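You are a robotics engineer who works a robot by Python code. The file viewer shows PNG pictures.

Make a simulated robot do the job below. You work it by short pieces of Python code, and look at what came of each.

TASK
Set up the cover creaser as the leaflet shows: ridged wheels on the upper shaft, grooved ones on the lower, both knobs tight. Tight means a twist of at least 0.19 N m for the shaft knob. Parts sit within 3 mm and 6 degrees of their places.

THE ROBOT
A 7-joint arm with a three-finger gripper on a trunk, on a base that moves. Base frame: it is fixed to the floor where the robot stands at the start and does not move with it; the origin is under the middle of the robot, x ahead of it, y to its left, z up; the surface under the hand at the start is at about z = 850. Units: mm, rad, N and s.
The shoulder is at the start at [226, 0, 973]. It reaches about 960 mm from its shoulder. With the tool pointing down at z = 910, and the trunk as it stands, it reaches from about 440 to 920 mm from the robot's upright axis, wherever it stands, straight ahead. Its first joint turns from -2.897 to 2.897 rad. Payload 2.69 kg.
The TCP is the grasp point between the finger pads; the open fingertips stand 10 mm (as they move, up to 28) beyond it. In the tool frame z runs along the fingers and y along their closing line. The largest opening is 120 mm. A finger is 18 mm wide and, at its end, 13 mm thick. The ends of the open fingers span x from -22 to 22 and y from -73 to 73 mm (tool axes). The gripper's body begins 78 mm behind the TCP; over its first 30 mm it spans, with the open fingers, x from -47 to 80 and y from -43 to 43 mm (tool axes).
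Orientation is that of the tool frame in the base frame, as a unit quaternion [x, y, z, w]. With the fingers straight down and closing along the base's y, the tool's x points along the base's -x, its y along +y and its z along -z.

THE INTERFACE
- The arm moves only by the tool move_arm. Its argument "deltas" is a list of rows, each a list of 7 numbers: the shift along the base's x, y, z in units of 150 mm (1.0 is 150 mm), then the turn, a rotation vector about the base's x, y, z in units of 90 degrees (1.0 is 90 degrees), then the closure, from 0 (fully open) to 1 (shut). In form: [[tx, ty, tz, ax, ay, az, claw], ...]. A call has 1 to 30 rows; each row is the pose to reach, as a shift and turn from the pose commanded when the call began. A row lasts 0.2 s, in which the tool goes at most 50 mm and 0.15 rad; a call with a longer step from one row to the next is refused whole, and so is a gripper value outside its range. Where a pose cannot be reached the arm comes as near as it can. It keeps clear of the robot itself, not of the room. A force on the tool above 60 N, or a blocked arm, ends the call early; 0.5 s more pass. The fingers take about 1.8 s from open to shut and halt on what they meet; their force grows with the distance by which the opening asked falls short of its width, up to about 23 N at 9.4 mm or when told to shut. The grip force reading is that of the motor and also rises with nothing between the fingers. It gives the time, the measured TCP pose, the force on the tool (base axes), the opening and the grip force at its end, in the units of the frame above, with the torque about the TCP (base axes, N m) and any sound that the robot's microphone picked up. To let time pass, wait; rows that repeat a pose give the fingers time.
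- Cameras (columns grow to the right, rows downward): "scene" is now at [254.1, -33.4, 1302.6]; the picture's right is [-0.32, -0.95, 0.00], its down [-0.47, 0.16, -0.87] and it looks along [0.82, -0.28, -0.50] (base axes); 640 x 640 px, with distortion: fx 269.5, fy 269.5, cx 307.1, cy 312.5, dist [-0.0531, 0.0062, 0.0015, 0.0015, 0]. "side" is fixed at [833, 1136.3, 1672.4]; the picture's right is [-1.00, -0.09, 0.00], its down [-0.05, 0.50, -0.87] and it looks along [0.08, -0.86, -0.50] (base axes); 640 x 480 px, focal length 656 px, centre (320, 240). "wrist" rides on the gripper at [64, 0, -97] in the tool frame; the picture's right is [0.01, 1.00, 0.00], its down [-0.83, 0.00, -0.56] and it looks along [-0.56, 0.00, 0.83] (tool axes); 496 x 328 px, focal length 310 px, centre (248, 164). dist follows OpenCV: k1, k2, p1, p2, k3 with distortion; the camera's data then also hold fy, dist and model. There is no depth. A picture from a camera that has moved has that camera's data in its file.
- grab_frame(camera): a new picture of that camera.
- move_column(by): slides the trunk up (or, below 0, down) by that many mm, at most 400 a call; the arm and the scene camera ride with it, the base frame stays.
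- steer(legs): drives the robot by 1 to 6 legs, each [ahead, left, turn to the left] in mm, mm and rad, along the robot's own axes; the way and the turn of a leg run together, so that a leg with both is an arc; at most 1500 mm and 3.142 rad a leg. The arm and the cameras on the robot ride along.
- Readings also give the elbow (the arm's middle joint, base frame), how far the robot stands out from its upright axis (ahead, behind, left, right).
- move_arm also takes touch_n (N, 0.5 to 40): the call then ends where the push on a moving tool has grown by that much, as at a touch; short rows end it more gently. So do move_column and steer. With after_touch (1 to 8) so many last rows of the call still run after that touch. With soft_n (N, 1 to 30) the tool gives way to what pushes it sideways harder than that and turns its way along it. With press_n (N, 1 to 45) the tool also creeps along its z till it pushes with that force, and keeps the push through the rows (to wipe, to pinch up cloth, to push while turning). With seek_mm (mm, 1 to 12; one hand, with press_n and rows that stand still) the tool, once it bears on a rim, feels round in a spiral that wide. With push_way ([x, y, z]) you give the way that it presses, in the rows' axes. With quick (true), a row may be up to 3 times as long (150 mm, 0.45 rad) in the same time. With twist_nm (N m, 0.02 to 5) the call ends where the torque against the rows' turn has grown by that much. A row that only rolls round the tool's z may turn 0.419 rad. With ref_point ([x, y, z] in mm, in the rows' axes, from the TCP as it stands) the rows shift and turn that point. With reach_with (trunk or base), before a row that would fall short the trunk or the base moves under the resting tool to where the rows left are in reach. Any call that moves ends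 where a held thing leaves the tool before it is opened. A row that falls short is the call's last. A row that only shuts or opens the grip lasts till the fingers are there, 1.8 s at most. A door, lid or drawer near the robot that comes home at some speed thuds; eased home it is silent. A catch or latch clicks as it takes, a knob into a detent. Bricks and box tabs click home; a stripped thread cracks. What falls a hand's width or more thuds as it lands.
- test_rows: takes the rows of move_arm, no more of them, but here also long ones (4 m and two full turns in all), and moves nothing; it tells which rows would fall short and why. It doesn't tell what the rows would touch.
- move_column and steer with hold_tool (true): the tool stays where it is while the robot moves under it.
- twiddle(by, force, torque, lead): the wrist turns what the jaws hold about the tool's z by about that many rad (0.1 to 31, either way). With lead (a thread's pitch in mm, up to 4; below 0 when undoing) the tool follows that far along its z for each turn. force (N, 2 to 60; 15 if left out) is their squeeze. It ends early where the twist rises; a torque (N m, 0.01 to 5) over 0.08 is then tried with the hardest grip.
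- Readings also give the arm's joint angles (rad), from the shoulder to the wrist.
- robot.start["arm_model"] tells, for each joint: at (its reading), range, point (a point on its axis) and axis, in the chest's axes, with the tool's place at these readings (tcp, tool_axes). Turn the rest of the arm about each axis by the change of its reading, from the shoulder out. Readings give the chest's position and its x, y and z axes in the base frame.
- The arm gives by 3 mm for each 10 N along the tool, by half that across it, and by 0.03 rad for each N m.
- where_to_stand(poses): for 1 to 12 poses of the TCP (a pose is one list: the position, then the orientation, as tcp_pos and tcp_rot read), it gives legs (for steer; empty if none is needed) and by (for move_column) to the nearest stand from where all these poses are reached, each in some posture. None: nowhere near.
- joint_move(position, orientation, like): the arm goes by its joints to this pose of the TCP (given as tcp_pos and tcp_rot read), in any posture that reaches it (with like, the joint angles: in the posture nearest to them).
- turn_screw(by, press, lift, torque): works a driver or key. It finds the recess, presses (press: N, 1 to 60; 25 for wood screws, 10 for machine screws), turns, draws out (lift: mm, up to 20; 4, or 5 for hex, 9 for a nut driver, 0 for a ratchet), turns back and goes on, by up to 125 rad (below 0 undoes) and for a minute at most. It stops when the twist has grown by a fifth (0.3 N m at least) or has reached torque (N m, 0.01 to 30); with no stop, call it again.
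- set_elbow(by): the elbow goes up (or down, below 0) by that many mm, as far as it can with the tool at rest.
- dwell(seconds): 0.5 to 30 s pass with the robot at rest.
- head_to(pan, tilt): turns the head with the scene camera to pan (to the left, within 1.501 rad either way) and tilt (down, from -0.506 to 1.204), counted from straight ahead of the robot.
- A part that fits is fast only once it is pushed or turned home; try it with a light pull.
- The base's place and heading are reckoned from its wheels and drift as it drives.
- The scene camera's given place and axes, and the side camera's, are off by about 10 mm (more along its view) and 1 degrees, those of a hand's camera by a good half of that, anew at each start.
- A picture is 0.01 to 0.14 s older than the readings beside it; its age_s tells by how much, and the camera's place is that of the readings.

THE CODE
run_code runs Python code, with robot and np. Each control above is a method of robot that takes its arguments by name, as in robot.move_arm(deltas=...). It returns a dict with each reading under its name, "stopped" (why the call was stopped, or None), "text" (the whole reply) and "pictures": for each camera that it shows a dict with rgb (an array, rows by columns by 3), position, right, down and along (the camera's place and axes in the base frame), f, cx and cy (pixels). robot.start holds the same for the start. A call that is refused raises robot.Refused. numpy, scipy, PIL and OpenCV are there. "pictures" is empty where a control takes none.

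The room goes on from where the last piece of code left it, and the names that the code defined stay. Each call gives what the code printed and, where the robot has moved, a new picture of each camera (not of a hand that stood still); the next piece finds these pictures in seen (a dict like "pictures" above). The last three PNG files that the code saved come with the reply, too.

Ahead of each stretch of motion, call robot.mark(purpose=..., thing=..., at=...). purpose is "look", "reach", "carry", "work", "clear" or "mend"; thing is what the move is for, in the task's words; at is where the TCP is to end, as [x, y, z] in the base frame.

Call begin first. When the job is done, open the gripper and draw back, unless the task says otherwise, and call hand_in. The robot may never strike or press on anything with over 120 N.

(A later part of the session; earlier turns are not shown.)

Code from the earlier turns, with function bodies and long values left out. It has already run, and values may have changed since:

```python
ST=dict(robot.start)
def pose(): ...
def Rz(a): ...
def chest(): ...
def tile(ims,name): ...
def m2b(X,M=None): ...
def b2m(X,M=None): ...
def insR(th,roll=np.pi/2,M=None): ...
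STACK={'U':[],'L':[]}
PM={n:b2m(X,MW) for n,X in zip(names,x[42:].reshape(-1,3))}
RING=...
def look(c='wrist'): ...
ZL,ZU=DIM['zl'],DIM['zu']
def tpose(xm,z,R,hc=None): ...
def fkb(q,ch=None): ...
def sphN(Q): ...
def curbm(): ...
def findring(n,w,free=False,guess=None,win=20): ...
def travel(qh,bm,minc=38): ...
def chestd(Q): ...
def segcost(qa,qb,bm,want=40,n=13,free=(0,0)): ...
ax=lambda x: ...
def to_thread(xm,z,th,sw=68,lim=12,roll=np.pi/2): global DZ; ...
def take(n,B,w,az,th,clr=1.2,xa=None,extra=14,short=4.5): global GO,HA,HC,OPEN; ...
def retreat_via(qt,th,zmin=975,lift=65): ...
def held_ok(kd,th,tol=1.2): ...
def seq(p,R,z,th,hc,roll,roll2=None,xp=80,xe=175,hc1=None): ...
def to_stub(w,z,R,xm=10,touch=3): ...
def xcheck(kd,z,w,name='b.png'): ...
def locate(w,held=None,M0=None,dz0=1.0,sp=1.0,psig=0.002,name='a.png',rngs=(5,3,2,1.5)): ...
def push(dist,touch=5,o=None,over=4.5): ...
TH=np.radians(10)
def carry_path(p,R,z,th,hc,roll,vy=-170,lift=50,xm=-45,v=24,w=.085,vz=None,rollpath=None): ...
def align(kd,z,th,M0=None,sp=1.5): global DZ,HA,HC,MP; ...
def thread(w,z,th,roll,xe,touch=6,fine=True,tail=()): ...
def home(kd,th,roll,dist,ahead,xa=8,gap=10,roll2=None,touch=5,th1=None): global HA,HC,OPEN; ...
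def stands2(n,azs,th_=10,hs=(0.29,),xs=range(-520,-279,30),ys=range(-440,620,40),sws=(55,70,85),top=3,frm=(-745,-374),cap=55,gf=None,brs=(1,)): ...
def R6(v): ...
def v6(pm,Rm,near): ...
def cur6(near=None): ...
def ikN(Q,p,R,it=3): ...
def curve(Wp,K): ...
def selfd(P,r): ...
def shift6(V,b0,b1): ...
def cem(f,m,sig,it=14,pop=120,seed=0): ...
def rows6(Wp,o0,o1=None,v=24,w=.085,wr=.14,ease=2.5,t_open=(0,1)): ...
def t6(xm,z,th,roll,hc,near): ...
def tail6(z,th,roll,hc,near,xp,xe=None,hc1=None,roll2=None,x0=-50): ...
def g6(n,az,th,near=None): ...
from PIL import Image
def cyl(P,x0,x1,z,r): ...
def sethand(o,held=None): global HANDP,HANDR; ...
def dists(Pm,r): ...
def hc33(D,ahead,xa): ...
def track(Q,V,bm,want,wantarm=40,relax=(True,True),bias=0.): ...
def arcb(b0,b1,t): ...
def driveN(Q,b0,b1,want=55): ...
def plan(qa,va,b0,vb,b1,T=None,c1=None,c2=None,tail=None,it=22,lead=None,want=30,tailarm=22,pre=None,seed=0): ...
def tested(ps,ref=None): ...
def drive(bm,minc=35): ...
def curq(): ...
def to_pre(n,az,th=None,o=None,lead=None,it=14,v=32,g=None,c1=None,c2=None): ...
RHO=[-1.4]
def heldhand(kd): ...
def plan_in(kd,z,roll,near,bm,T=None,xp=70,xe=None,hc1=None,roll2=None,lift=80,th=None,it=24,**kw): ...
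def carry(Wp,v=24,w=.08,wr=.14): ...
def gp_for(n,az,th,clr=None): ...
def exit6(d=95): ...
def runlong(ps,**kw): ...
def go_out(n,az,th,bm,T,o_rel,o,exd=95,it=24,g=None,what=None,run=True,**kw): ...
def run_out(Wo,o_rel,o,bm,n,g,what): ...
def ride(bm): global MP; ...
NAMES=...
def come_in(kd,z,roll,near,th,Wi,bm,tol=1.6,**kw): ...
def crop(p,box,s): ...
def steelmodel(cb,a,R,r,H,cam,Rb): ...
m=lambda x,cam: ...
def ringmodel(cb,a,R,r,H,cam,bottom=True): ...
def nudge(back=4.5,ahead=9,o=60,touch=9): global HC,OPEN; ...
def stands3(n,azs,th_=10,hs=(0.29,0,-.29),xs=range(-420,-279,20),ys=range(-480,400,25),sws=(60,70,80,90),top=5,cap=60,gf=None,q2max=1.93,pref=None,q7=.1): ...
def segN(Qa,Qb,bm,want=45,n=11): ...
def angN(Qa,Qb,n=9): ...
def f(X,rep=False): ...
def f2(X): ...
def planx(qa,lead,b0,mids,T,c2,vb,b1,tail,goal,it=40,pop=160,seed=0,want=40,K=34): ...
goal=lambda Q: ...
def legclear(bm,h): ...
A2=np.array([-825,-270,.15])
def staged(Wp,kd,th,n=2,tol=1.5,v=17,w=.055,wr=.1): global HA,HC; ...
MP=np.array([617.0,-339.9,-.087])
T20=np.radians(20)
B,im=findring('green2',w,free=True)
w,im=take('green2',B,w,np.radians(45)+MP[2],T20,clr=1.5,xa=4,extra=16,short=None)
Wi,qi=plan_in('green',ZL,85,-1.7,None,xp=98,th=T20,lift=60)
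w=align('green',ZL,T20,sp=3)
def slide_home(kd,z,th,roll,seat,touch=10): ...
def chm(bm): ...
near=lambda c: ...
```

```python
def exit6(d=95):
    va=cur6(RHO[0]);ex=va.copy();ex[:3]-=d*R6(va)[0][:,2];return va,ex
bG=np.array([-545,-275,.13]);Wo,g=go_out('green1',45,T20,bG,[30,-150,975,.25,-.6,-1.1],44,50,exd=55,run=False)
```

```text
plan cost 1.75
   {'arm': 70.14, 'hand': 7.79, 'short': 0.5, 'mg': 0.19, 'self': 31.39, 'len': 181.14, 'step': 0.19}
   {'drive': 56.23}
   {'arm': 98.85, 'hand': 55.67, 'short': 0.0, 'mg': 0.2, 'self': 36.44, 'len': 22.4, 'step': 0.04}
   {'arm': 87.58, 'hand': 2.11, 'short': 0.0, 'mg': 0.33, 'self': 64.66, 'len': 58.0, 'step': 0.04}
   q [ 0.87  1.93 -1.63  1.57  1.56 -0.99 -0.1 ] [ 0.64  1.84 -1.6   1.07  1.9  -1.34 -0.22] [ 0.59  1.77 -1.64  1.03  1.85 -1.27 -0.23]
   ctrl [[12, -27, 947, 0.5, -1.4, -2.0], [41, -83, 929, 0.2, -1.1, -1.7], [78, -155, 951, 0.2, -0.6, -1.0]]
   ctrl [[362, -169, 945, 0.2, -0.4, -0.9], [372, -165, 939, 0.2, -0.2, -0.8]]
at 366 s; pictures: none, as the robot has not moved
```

```python
run_out(Wo,44,50,bG,'green1',g,'lower green spacer');w=to_pre('green1',45,T20,o=50,it=10);B,im=findring('green1',w);tile([im],'a.png')
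```

```text
stop: None | t 370.0 tcp [680.1, -497.9, 950.4] F [-0.9, 0.4, -0.4] T [0.01, 0.0, 0.0] w 49.3 ff 0.1
   q [0.881, 1.866, -1.555, 1.578, 1.487, -1.056, -0.094] elbow [255.4, -745.8, 1125.1] base [-227.9, -525.2, 0.048] chest z 1019.2
    ["joints allow a turn about the tool's z of: [3.142, -2.793]"]
drive clearance 56
stop: None | t 372.2 tcp [950.9, -542.6, 950.2] F [-0.7, 1.0, 0.1] T [0.01, -0.01, 0.0] w 49.5 ff 0.1
   q [0.881, 1.866, -1.555, 1.58, 1.485, -1.056, -0.093] elbow [526.0, -787.6, 1124.3] base [42.2, -562.7, 0.043] chest z 1018.8
  fit n 74 med|r| 0.11 inl 0.99
scene: machine [ 614.382 -338.296   -0.095] change [-0.223  0.363 -0.008]
stand [-548.406 -277.491    0.138]
plan cost 0.45
   {'arm': 96.09, 'hand': 55.36, 'short': 0.0, 'mg': 0.28, 'self': 43.51, 'len': 26.23, 'step': 0.04}
   {'arm': 87.58, 'hand': 2.11, 'short': 0.0, 'mg': 0.37, 'self': 68.98, 'len': 58.0, 'step': 0.04}
   q [ 0.63  1.8  -1.53  1.04  1.82 -1.38 -0.22] [ 0.59  1.72 -1.57  1.01  1.78 -1.31 -0.23]
   ctrl [[360, -169, 946, 0.2, -0.5, -0.9], [367, -167, 943, 0.2, -0.4, -0.9], [372, -165, 939, 0.2, -0.2, -0.8]]
stop: None | t 373.9 tcp [968.0, -538.1, 939.6] F [-0.9, -0.1, -0.2] T [-0.01, 0.0, 0.0] w 49.5 ff 0.0
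   q [0.649, 1.787, -1.506, 1.077, 1.803, -1.386, -0.197] elbow [575.0, -726.6, 1100.6] base [44.4, -563.9, 0.039] chest z 1018.8
    ["joints allow a turn about the tool's z of: [3.316, -2.793]"]
  fit n 73 med|r| 0.11 inl 0.90
green1 at [ 987.65 -522.66   16.91    9.71   20.17  849.43] shift [-0.8  -1.15]
at 374 s; pictures: scene, wrist, side, b.png, a.png
```

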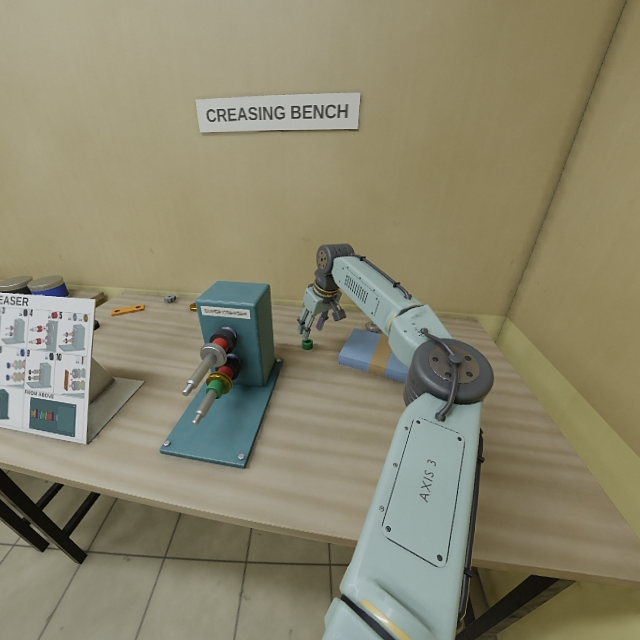

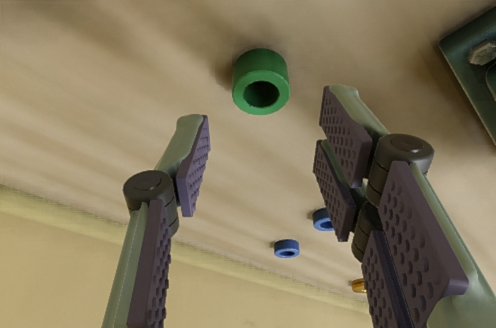

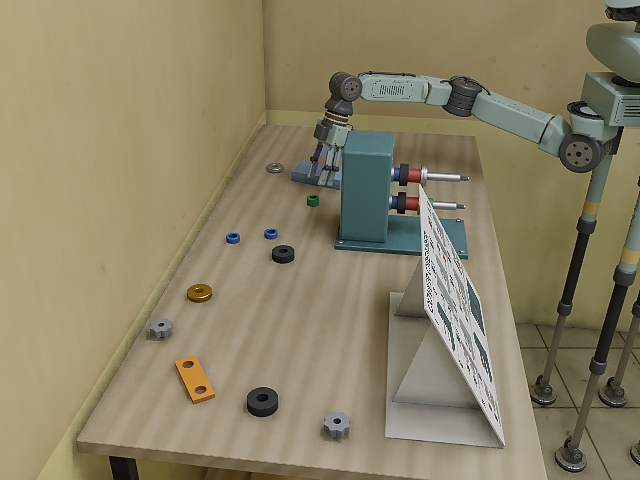

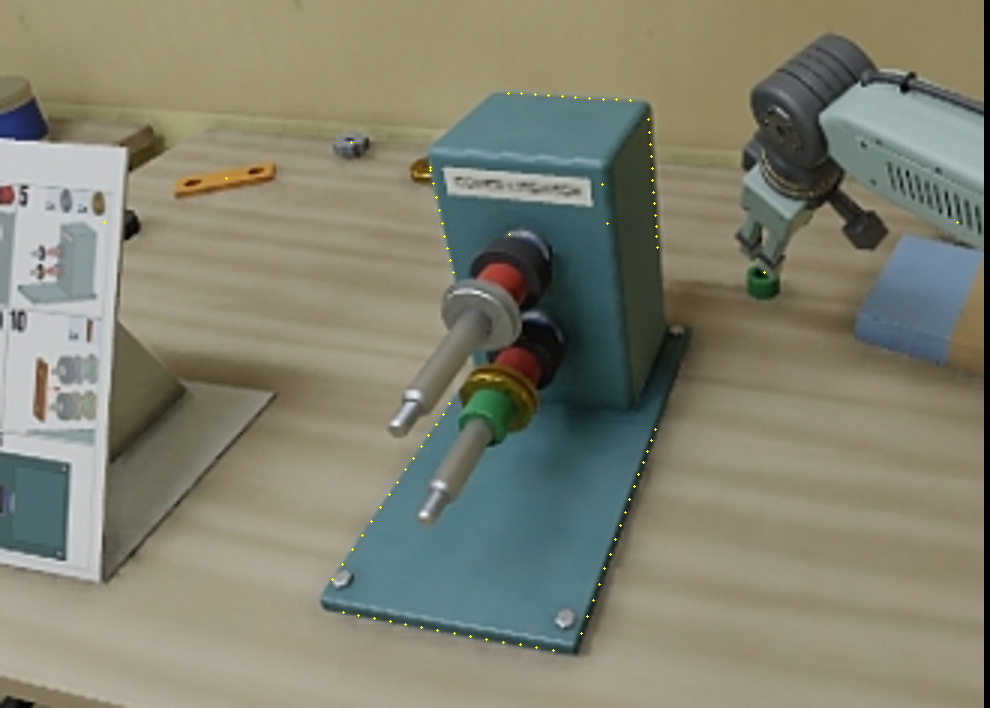

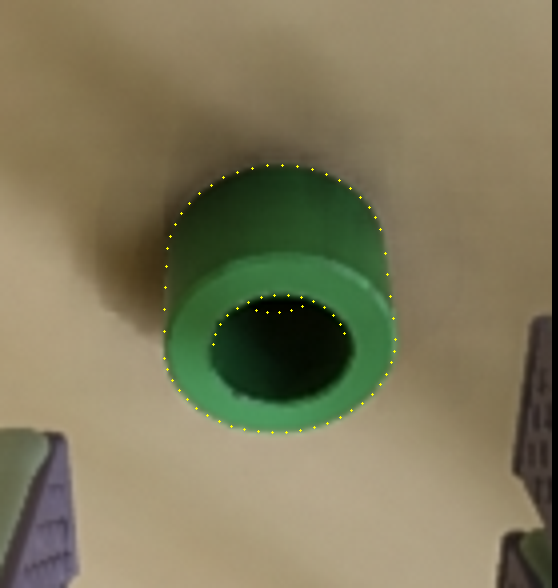

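```python
B[2]=849.7;w,im=take('green1',B,w,np.radians(45)+MP[2],T20,clr=1.5,xa=4,extra=16,short=None)
Wi,qi=plan_in('green',ZU,85,-1.7,A2,T=[260,-150,1000,.3,-.9,-1.5],xp=98,th=T20,lift=60)
w=come_in('green',ZU,85,-1.7,T20,Wi,A2,xp=98)
```

```text
stop: None | t 376.3 tcp [982.7, -525.6, 884.2] F [0.5, -0.4, -0.5] T [0.01, 0.0, -0.01] w 32.9 ff 22.4
   q [0.613, 1.716, -1.557, 1.058, 1.759, -1.307, -0.208] elbow [589.0, -716.1, 1070.9] base [44.4, -563.9, 0.039] chest z 1018.5
    ["joints allow a turn about the tool's z of: [3.316, -2.793]"]
  fit n 55 med|r| 0.18 inl 0.96
in hand [ 6.743 -0.149 34.221] d [ 0.124 -0.149 -0.974] tilt [-0.078  0.826]
plan cost 2.23
   {'arm': 89.78, 'hand': 8.43, 'short': 0.0, 'mg': 0.25, 'self': 34.12, 'len': 130.08, 'step': 0.06}
   {'drive': 56.31}
   {'arm': 200.22, 'hand': 31.85, 'short': 0.0, 'mg': 0.2, 'self': 28.62, 'len': 183.46, 'step': 0.08}
   {'arm': 129.47, 'hand': -29.7, 'short': 0.0, 'mg': 0.3, 'self': 51.7, 'len': 148.0, 'step': 0.12}
   q [ 0.96  1.88 -1.49  1.76  1.44 -1.05 -0.49] [ 0.86  1.79 -1.63  2.37  0.08 -1.29  0.12] [ 0.77  1.75 -1.68  1.91  0.05 -0.93  0.1 ]
   ctrl [[384, -152, 944, 0.2, -0.3, -0.8], [345, -154, 956, 0.2, -0.4, -1.2], [311, -161, 966, 0.2, -0.7, -1.6]]
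   ctrl [[-37, -71, 992, 0.3, -1.0, -1.7], [-84, -5, 1020, 0.5, -1.4, -2.0]]
rows 11
stop: None | t 379.2 tcp [908.9, -528.1, 966.3] F [-0.3, -0.3, 1.2] T [-0.02, 0.03, -0.02] w 32.9 ff 22.4
   q [0.974, 1.892, -1.496, 1.765, 1.454, -1.047, -0.494] elbow [501.2, -807.7, 1136.5] base [44.4, -563.9, 0.039] chest z 1018.9
    ["joints allow a turn about the tool's z of: [4.189, -2.443]"]
  fit n 52 med|r| 0.12 inl 0.96
in hand [ 6.57  -0.082 34.391] d [-0.173  0.067  0.169] tilt [-0.282  0.624]
held: edge points 52
drive clearance 61
stop: None | t 381.6 tcp [632.8, -480.8, 966.6] F [-0.4, -0.9, -0.6] T [0.02, 0.0, -0.01] w 32.9 ff 23.3
   q [0.976, 1.892, -1.496, 1.77, 1.449, -1.045, -0.489] elbow [228.0, -768.1, 1137.9] base [-232.7, -533.8, 0.06] chest z 1019.3
  fit n 64 med|r| 0.10 inl 0.94
scene: machine [ 615.689 -341.715   -0.094] change [ 1.307 -3.419  0.001]
stand [-826.74  -270.484    0.154]
plan cost 1.42
   {'arm': 198.39, 'hand': 33.38, 'short': 0.0, 'mg': 0.2, 'self': 26.74, 'len': 183.73, 'step': 0.06}
   {'arm': 129.51, 'hand': -29.7, 'short': 0.0, 'mg': 0.31, 'self': 48.55, 'len': 148.0, 'step': 0.12}
   q [ 0.86  1.82 -1.65  2.36  0.08 -1.28  0.15] [ 0.77  1.78 -1.7   1.9   0.05 -0.92  0.14]
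   ctrl [[-14, -93, 982, 0.3, -0.9, -1.7], [-53, -51, 997, 0.4, -1.2, -1.8], [-84, -5, 1020, 0.5, -1.4, -2.0]]
rows 14
stop: None | t 385.5 tcp [530.4, -340.8, 1021.0] F [-0.2, -0.2, -0.5] T [0.02, 0.0, 0.01] w 32.9 ff 22.8
   q [0.88, 1.763, -1.62, 2.381, 0.08, -1.293, 0.093] elbow [257.8, -753.0, 1090.3] base [-233.0, -533.7, 0.06] chest z 1019.6
    ["joints allow a turn about the tool's z of: [4.538, -3.491]"]
  fit n 53 med|r| 0.11 inl 0.98
in hand [ 6.44  -0.155 34.747] d [-0.303 -0.006  0.526] tilt [-0.177  0.459]
  fit n 75 med|r| 0.38 inl 0.77
machine [ 615.998 -342.956   -0.094    0.004] change [ 0.309 -1.241 -0.   ]
ring face [-49.755  -0.15    1.157]
at 386 s; pictures: scene, wrist, side, c.png, a.png, b.png
```

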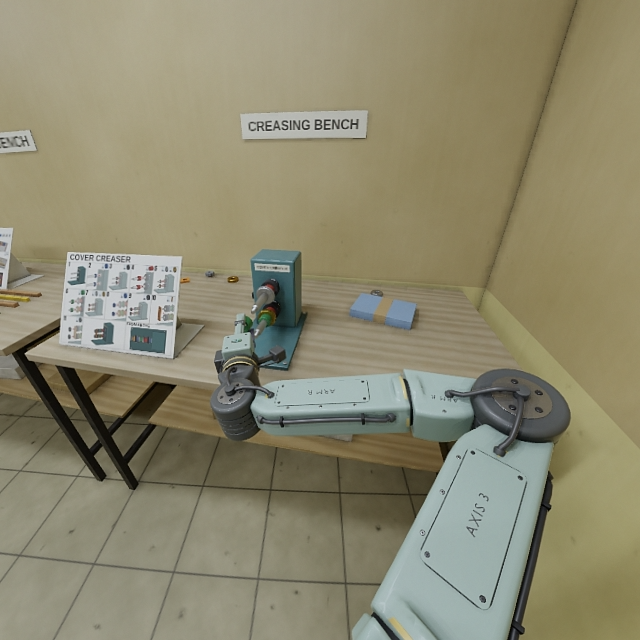

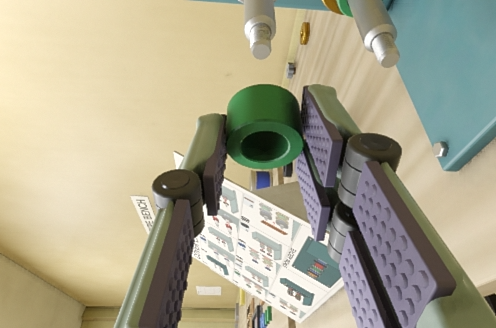

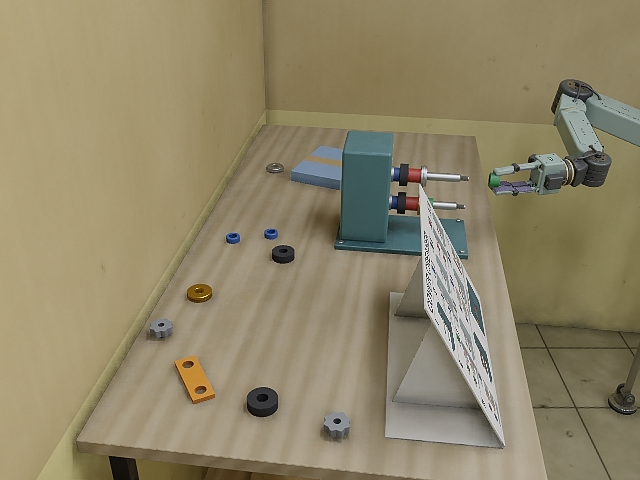

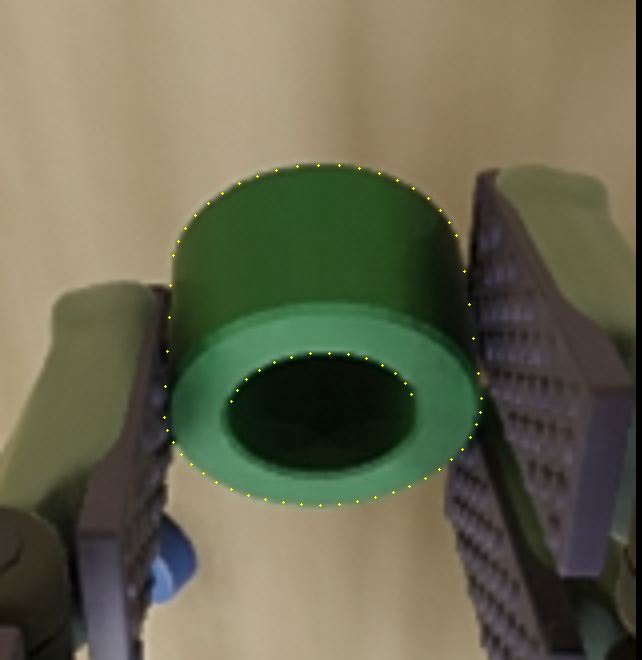

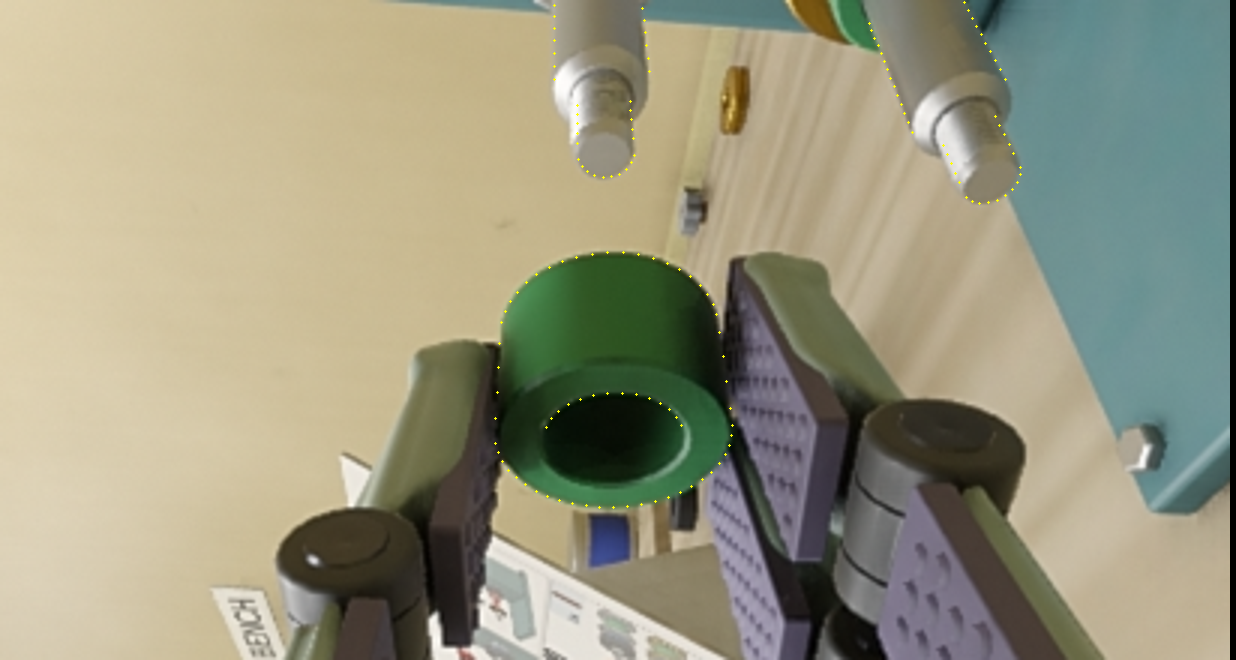

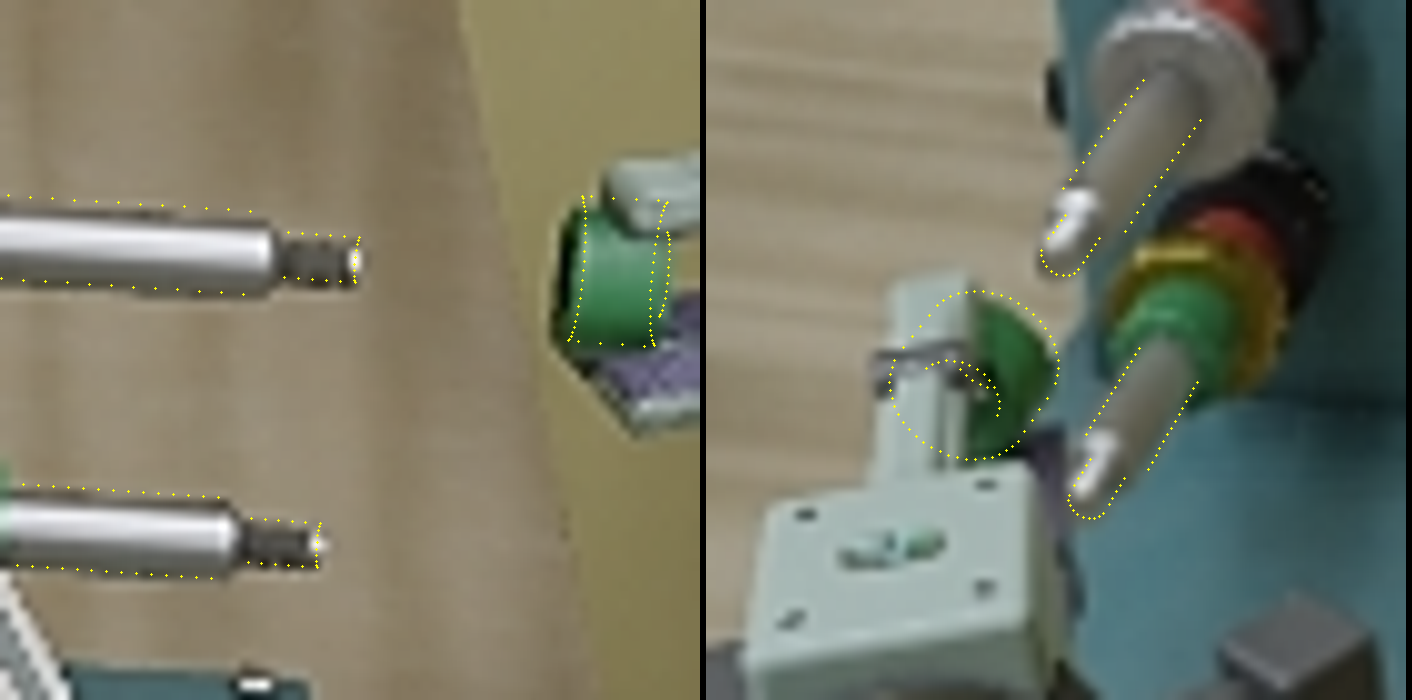

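```python
r,xm=slide_home('green',ZU,T20,85,97.5);STACK['U'].append((22,17));PM['steelF'][:2]=[534,-353]
sethand(68);_=stands3('steelF',[0,30,60],10,hs=(.15,0),xs=range(-480,-299,30),ys=range(-440,-150,30),sws=(-75,-90),top=6,pref=near,cap=70)
```

```text
stop: stopped in row 24: the force on the tool changed by as much as was asked; the commanded pose now lies on the row's line, as far along as the tool got | t 393.8 tcp [677.9, -354.5, 1020.6] F [-3.0, -1.0, 2.6] T [-0.01, -0.05, -0.04] w 32.9 ff 22.7
   q [0.787, 1.726, -1.66, 1.923, 0.051, -0.93, 0.061] elbow [283.7, -731.9, 1071.8] base [-233.0, -533.7, 0.06] chest z 1019.4
    ["joints allow a turn about the tool's z of: [6.283, -3.491]", "stopped in row 24: the force on the tool changed by as much as was asked; the commanded pose now lies on the row's line, as far along as the tool got"]
ring face at 97.6
steelF az,h,bx,by,sw (30, 0, -390, -260, -75) arm 104 (21) hand 78 [ 0.61  1.81 -1.75  0.89  1.91 -1.42 -0.27]
steelF az,h,bx,by,sw (30, 0, -390, -260, -90) arm 103 (20) hand 78 [ 0.62  1.7  -1.51  0.89 -1.47  1.53  2.9 ]
steelF az,h,bx,by,sw (30, 0, -390, -260, -90) arm 103 (21) hand 78 [ 0.62  1.7  -1.51  0.89  1.67 -1.53 -0.24]
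steelF az,h,bx,by,sw (30, 0, -390, -260, -75) arm 104 (20) hand 78 [ 0.61  1.81 -1.75  0.89 -1.23  1.42  2.87]
steelF az,h,bx,by,sw (0, 0, -390, -260, -90) arm 109 (21) hand 81 [ 0.62  1.7  -1.51  0.96  1.58 -1.53  0.34]
steelF az,h,bx,by,sw (0, 0, -390, -260, -90) arm 109 (20) hand 81 [ 0.62  1.7  -1.51  0.96 -1.56  1.53 -2.8 ]
at 394 s; pictures: scene, wrist, side, b.png
```

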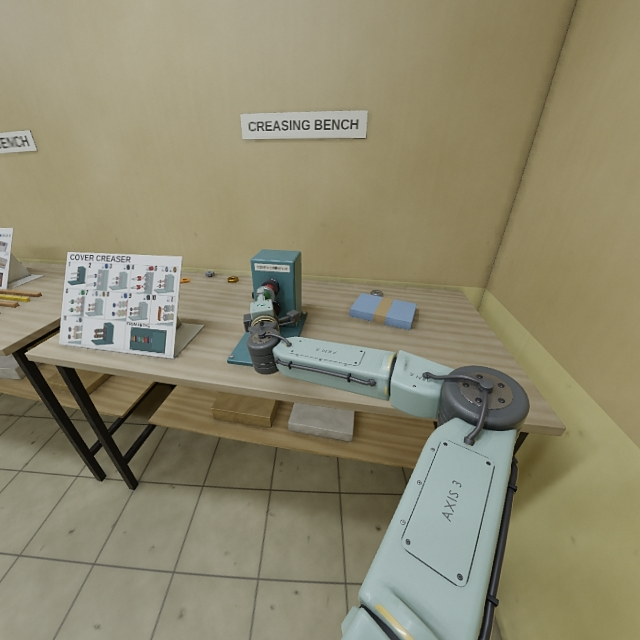

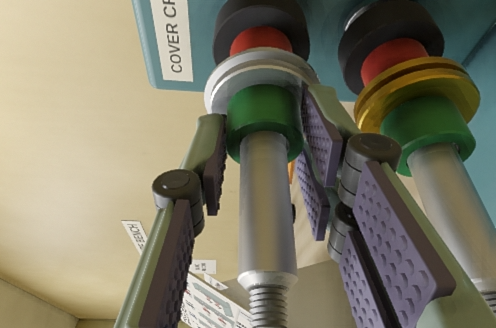

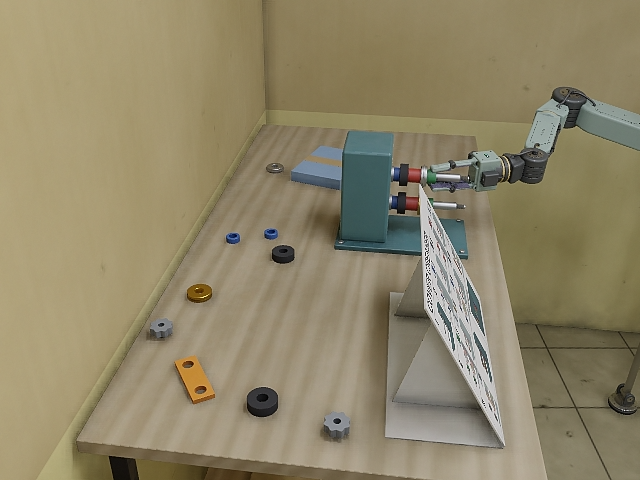

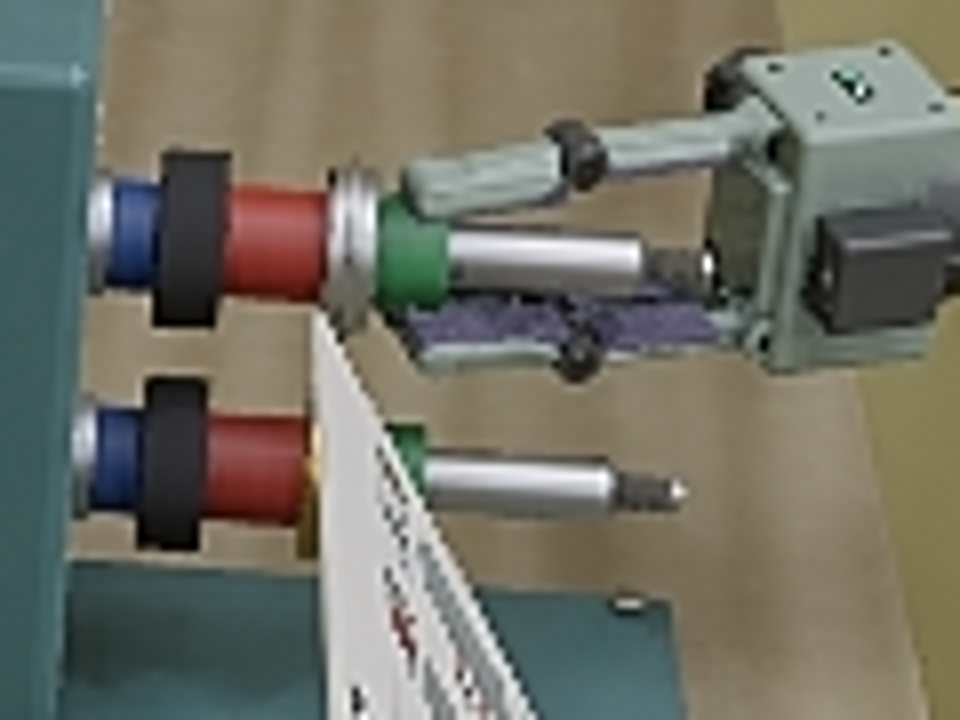

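```python
bS=np.array([-375,-260,.03]);Wo,g=go_out('steelF',30,TH,bS,[60,-220,990,.15,-.45,-1.0],44,68,exd=55,what='upper green spacer')
w=to_pre('steelF',30,TH,o=68,it=10);B,im=findring('steelF',w);tile([im],'a.png')
```

```text
plan cost 1.93
   {'arm': 135.61, 'hand': 11.23, 'short': 0.0, 'mg': 0.3, 'self': 40.72, 'len': 186.27, 'step': 0.12}
   {'drive': 57.24}
   {'arm': 111.8, 'hand': 39.93, 'short': 0.0, 'mg': 0.3, 'self': 44.48, 'len': 104.31, 'step': 0.04}
   {'arm': 102.92, 'hand': 2.0, 'short': 0.0, 'mg': 0.4, 'self': 64.39, 'len': 58.0, 'step': 0.04}
   q [ 0.89  1.83 -1.44  1.6   1.4  -1.22  0.07] [ 0.72  1.78 -1.47  0.97  1.73 -1.6  -0.22] [ 0.72  1.7  -1.51  0.99  1.68 -1.52 -0.21]
   ctrl [[11, -24, 1022, 0.5, -1.4, -2.0], [39, -85, 1003, 0.3, -1.1, -1.4], [60, -164, 982, 0.1, -0.6, -0.9]]
   ctrl [[524, -315, 959, 0.0, -0.4, -0.6], [522, -360, 939, 0.1, -0.2, -0.5]]
stop: None | t 398.4 tcp [660.3, -510.7, 981.2] F [0.0, -0.6, 0.4] T [0.0, -0.03, 0.03] w 67.5 ff 0.1
   q [0.904, 1.826, -1.428, 1.618, 1.393, -1.222, 0.065] elbow [248.8, -757.9, 1116.4] base [-233.1, -533.7, 0.06] chest z 1019.4
    ["joints allow a turn about the tool's z of: [4.538, -2.967]"]
drive clearance 57
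stop: None | t 401.3 tcp [1098.5, -665.4, 981.1] F [-0.7, -0.5, 1.1] T [-0.02, -0.01, 0.01] w 67.5 ff 0.1
   q [0.904, 1.824, -1.428, 1.618, 1.393, -1.222, 0.065] elbow [656.7, -852.1, 1113.8] base [208.9, -566.5, -0.069] chest z 1018.8
  fit n 72 med|r| 0.23 inl 0.90
scene: machine [ 611.761 -342.742   -0.106] change [-4.237  0.213 -0.012]
stand [-376.942 -265.102    0.037]
plan cost 0.74
   {'arm': 111.78, 'hand': 39.93, 'short': 0.0, 'mg': 0.31, 'self': 44.79, 'len': 105.95, 'step': 0.05}
   {'arm': 102.9, 'hand': 2.0, 'short': 0.0, 'mg': 0.4, 'self': 64.89, 'len': 58.0, 'step': 0.04}
   q [ 0.72  1.77 -1.47  0.96  1.72 -1.6  -0.22] [ 0.71  1.7  -1.51  0.98  1.68 -1.52 -0.2 ]
   ctrl [[520, -301, 966, 0.1, -0.5, -0.7], [521, -333, 952, 0.1, -0.3, -0.6], [522, -360, 939, 0.1, -0.2, -0.5]]
stop: None | t 403.2 tcp [1092.7, -755.5, 937.7] F [0.4, 0.3, 0.4] T [-0.01, 0.03, 0.03] w 67.5 ff 0.1
   q [0.733, 1.777, -1.461, 1.0, 1.721, -1.6, -0.195] elbow [703.7, -811.8, 1092.9] base [209.4, -566.6, -0.069] chest z 1016.8
    ["joints allow a turn about the tool's z of: [3.142, -2.793]"]
  fit n 81 med|r| 0.17 inl 0.96
steelF at [1105.77 -754.01   28.05    9.87   12.25  850.11] shift [ 0.33 -3.78]
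at 403 s; pictures: scene, wrist, side, b.png, a.png
```

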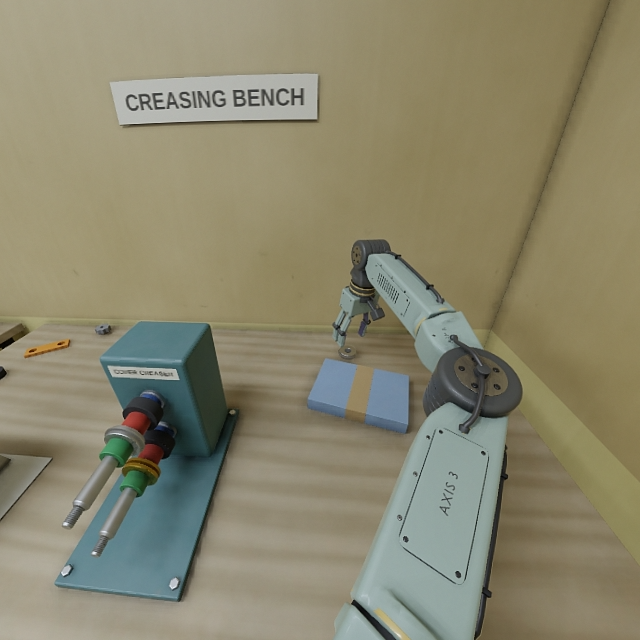

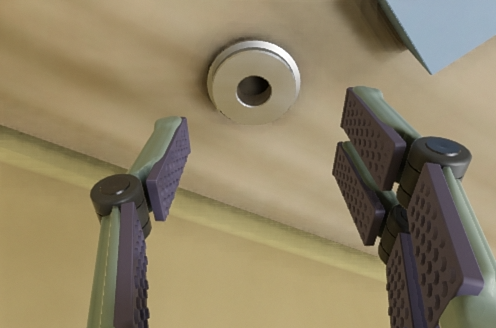

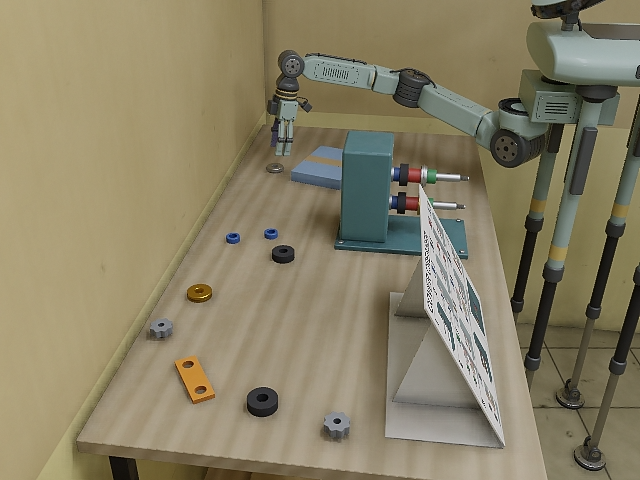

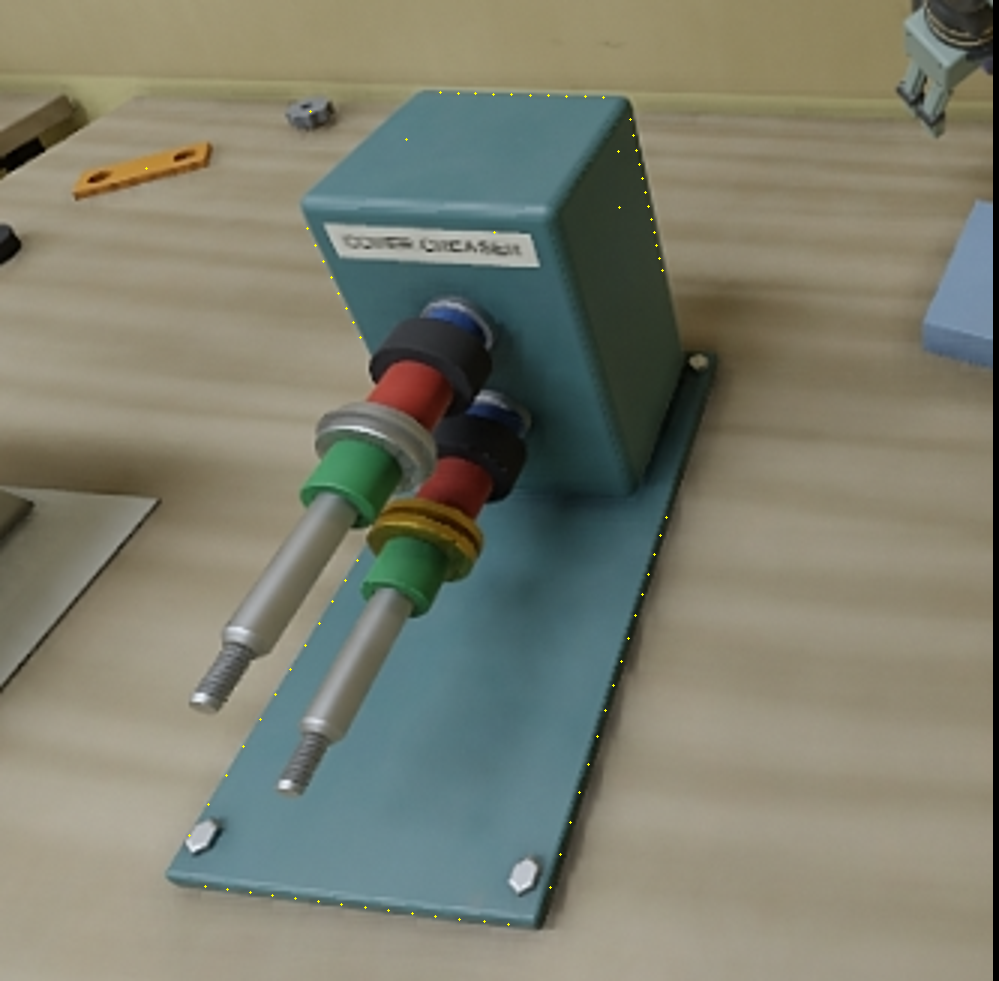

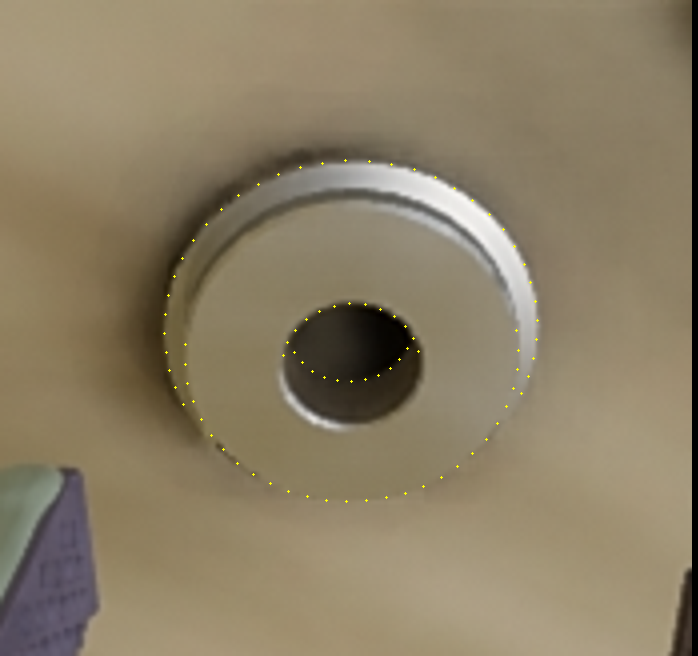

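```python
w,im=take('steelF',B,w,np.radians(30)+MP[2],TH,clr=.9,xa=1,extra=12,short=None);tile([im],'a.png')
Wi,qi=plan_in('steel',ZU,85,-1.7,A2,T=[440,-260,975,.1,-.7,-1.3],xp=76,th=TH,lift=80)
robot.mark(purpose='carry',thing='ridged wheel to the upper shaft',at=[float(v) for v in m2b(Wi[-1][-1][:3])]);staged(Wi[0],'steel',TH,n=1)
```

```text
stop: None | t 406.4 tcp [1101.2, -755.3, 881.4] F [1.5, 0.3, 0.8] T [-0.05, 0.04, -0.02] w 52.8 ff 22.8
   q [0.733, 1.693, -1.499, 1.025, 1.67, -1.522, -0.192] elbow [708.4, -815.4, 1067.3] base [209.4, -566.6, -0.069] chest z 1018.2
    ["joints allow a turn about the tool's z of: [3.142, -2.793]"]
  fit n 67 med|r| 0.19 inl 0.88
in hand [ 1.809  0.308 30.841] d [ 0.02   0.308 -0.529] tilt [-0.334  0.543]
plan cost 2.97
   {'arm': 104.51, 'hand': -2.16, 'short': 3.01, 'mg': 0.2, 'self': 30.37, 'len': 236.9, 'step': 0.07}
   {'drive': 55.33}
   {'arm': 220.34, 'hand': 30.06, 'short': 0.0, 'mg': 0.13, 'self': 25.69, 'len': 146.3, 'step': 0.07}
   {'arm': 139.6, 'hand': -37.77, 'short': 0.0, 'mg': 0.15, 'self': 43.28, 'len': 126.0, 'step': 0.1}
   q [ 0.94  1.94 -1.41  1.9   1.33 -1.31 -0.1 ] [ 0.69  1.99 -1.75  2.32  0.2  -1.52  0.32] [ 0.65  1.94 -1.82  1.95  0.14 -1.2   0.29]
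   ctrl [[530, -358, 961, 0.1, -0.2, -0.5], [484, -286, 987, -0.0, -0.4, -0.8], [441, -218, 994, -0.1, -0.7, -1.2]]
   ctrl [[-74, -63, 1008, 0.1, -1.1, -1.7], [-81, -4, 1020, 0.3, -1.5, -1.8]]
rows 17
stop: None | t 410.2 tcp [1027.7, -604.8, 993.3] F [0.2, -0.5, -2.5] T [0.0, 0.01, 0.01] w 52.8 ff 22.5
   q [0.925, 1.892, -1.377, 1.915, 1.302, -1.365, -0.108] elbow [650.3, -851.0, 1138.4] base [209.4, -566.6, -0.069] chest z 1018.3
    ["joints allow a turn about the tool's z of: [3.491, -2.967]"]
  fit n 68 med|r| 0.21 inl 0.93
in hand [ 1.699  0.375 31.327] d [-0.111  0.067  0.487] tilt [-0.355 -0.878]
held: edge points 61
at 410 s; pictures: scene, wrist, side, a.png, c.png
```

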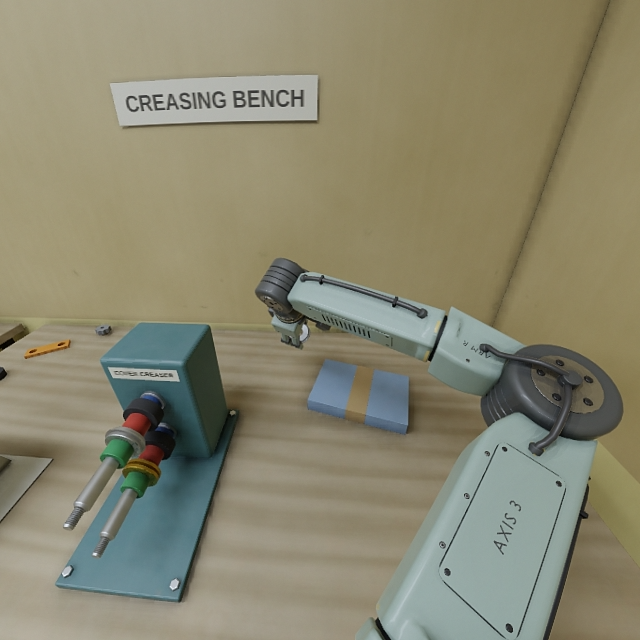

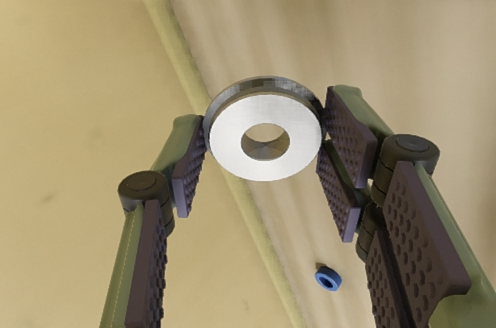

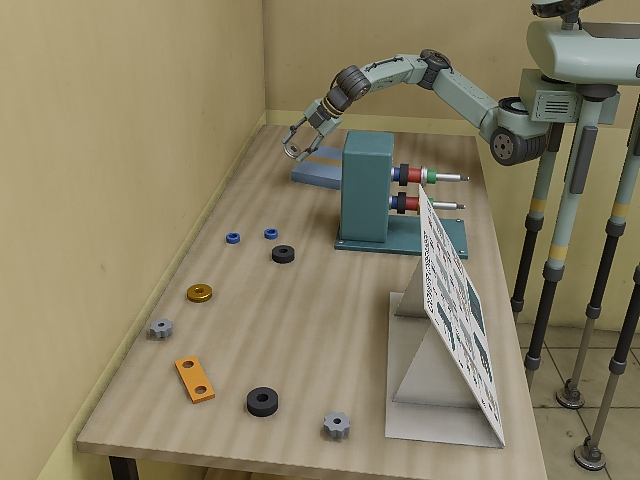

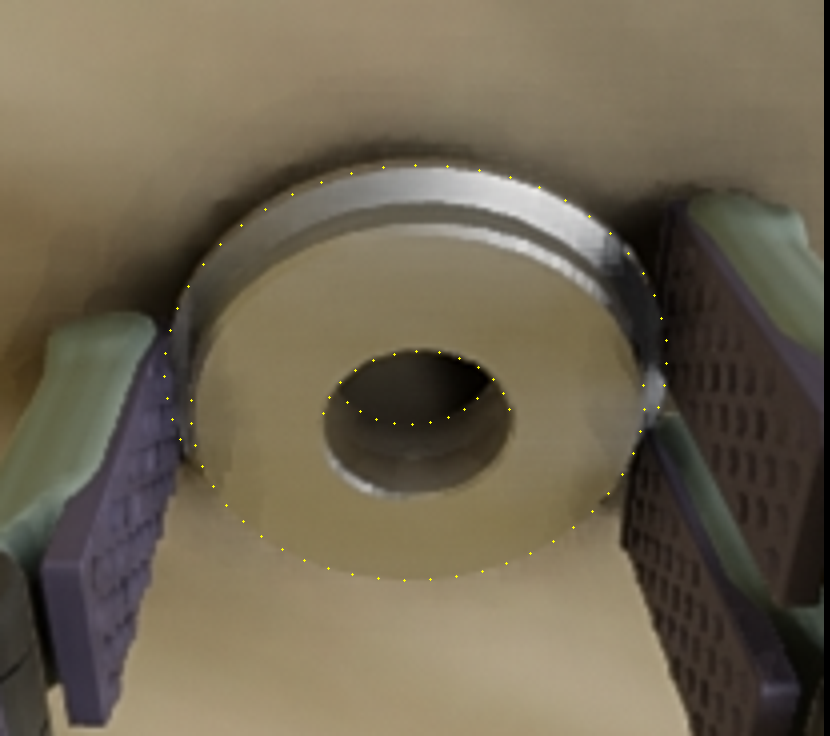

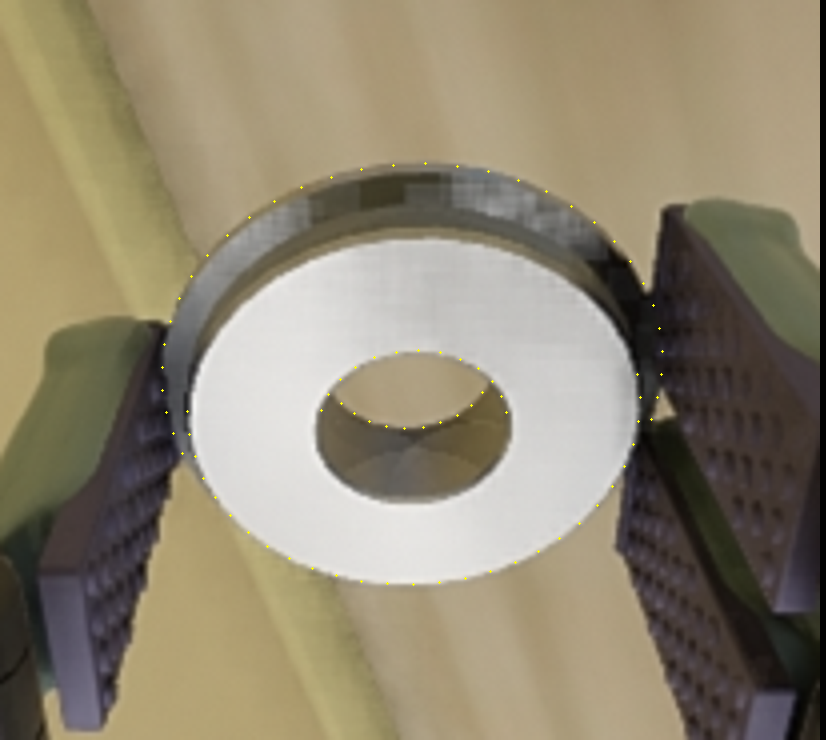

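```python
ride(A2);Wj,qj=plan_in('steel',ZU,85,-1.7,A2,lift=0,th=TH,it=16,xp=76);carry(Wj[0],v=17,w=.055,wr=.1);w=align('steel',ZU,TH,sp=3)
```

```text
drive clearance 51
stop: None | t 413.2 tcp [584.7, -472.1, 994.1] F [-0.4, 0.4, -1.9] T [-0.02, 0.04, -0.04] w 52.8 ff 22.9
   q [0.925, 1.892, -1.377, 1.915, 1.302, -1.365, -0.106] elbow [233.5, -759.0, 1140.9] base [-232.9, -527.0, 0.039] chest z 1020.6
  fit n 47 med|r| 0.06 inl 1.00
scene: machine [ 615.235 -348.241   -0.103] change [ 3.475 -5.499  0.003]
stand [-825.305 -264.877    0.142]
plan cost 1.20
   {'arm': 216.22, 'hand': 31.23, 'short': 0.0, 'mg': 0.16, 'self': 32.97, 'len': 143.67, 'step': 0.05}
   {'arm': 139.54, 'hand': -37.77, 'short': 0.0, 'mg': 0.18, 'self': 45.43, 'len': 126.0, 'step': 0.1}
   q [ 0.7   1.97 -1.74  2.33  0.18 -1.52  0.3 ] [ 0.65  1.92 -1.81  1.96  0.13 -1.2   0.27]
   ctrl [[-51, -79, 1005, 0.1, -1.0, -1.5], [-79, -39, 1011, 0.1, -1.3, -1.7], [-81, -4, 1020, 0.3, -1.5, -1.8]]
rows 19
stop: None | t 418.0 tcp [535.1, -344.5, 1021.4] F [-0.7, 0.6, -2.1] T [0.02, 0.04, 0.01] w 52.8 ff 22.6
   q [0.728, 1.85, -1.676, 2.346, 0.141, -1.548, 0.182] elbow [283.5, -709.5, 1112.3] base [-233.4, -527.0, 0.039] chest z 1018.7
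    ["joints allow a turn about the tool's z of: [4.363, -3.491]"]
  fit n 68 med|r| 0.20 inl 0.82
in hand [ 1.654  0.527 31.488] d [-0.155  0.219  0.647] tilt [ 0.105 -0.555]
  fit n 79 med|r| 0.32 inl 0.84
machine [ 614.61  -349.339   -0.103    2.016] change [-0.626 -1.098 -0.   ]
ring face [-47.331   0.691  -0.665]
at 418 s; pictures: scene, wrist, side, a.png, b.png
```

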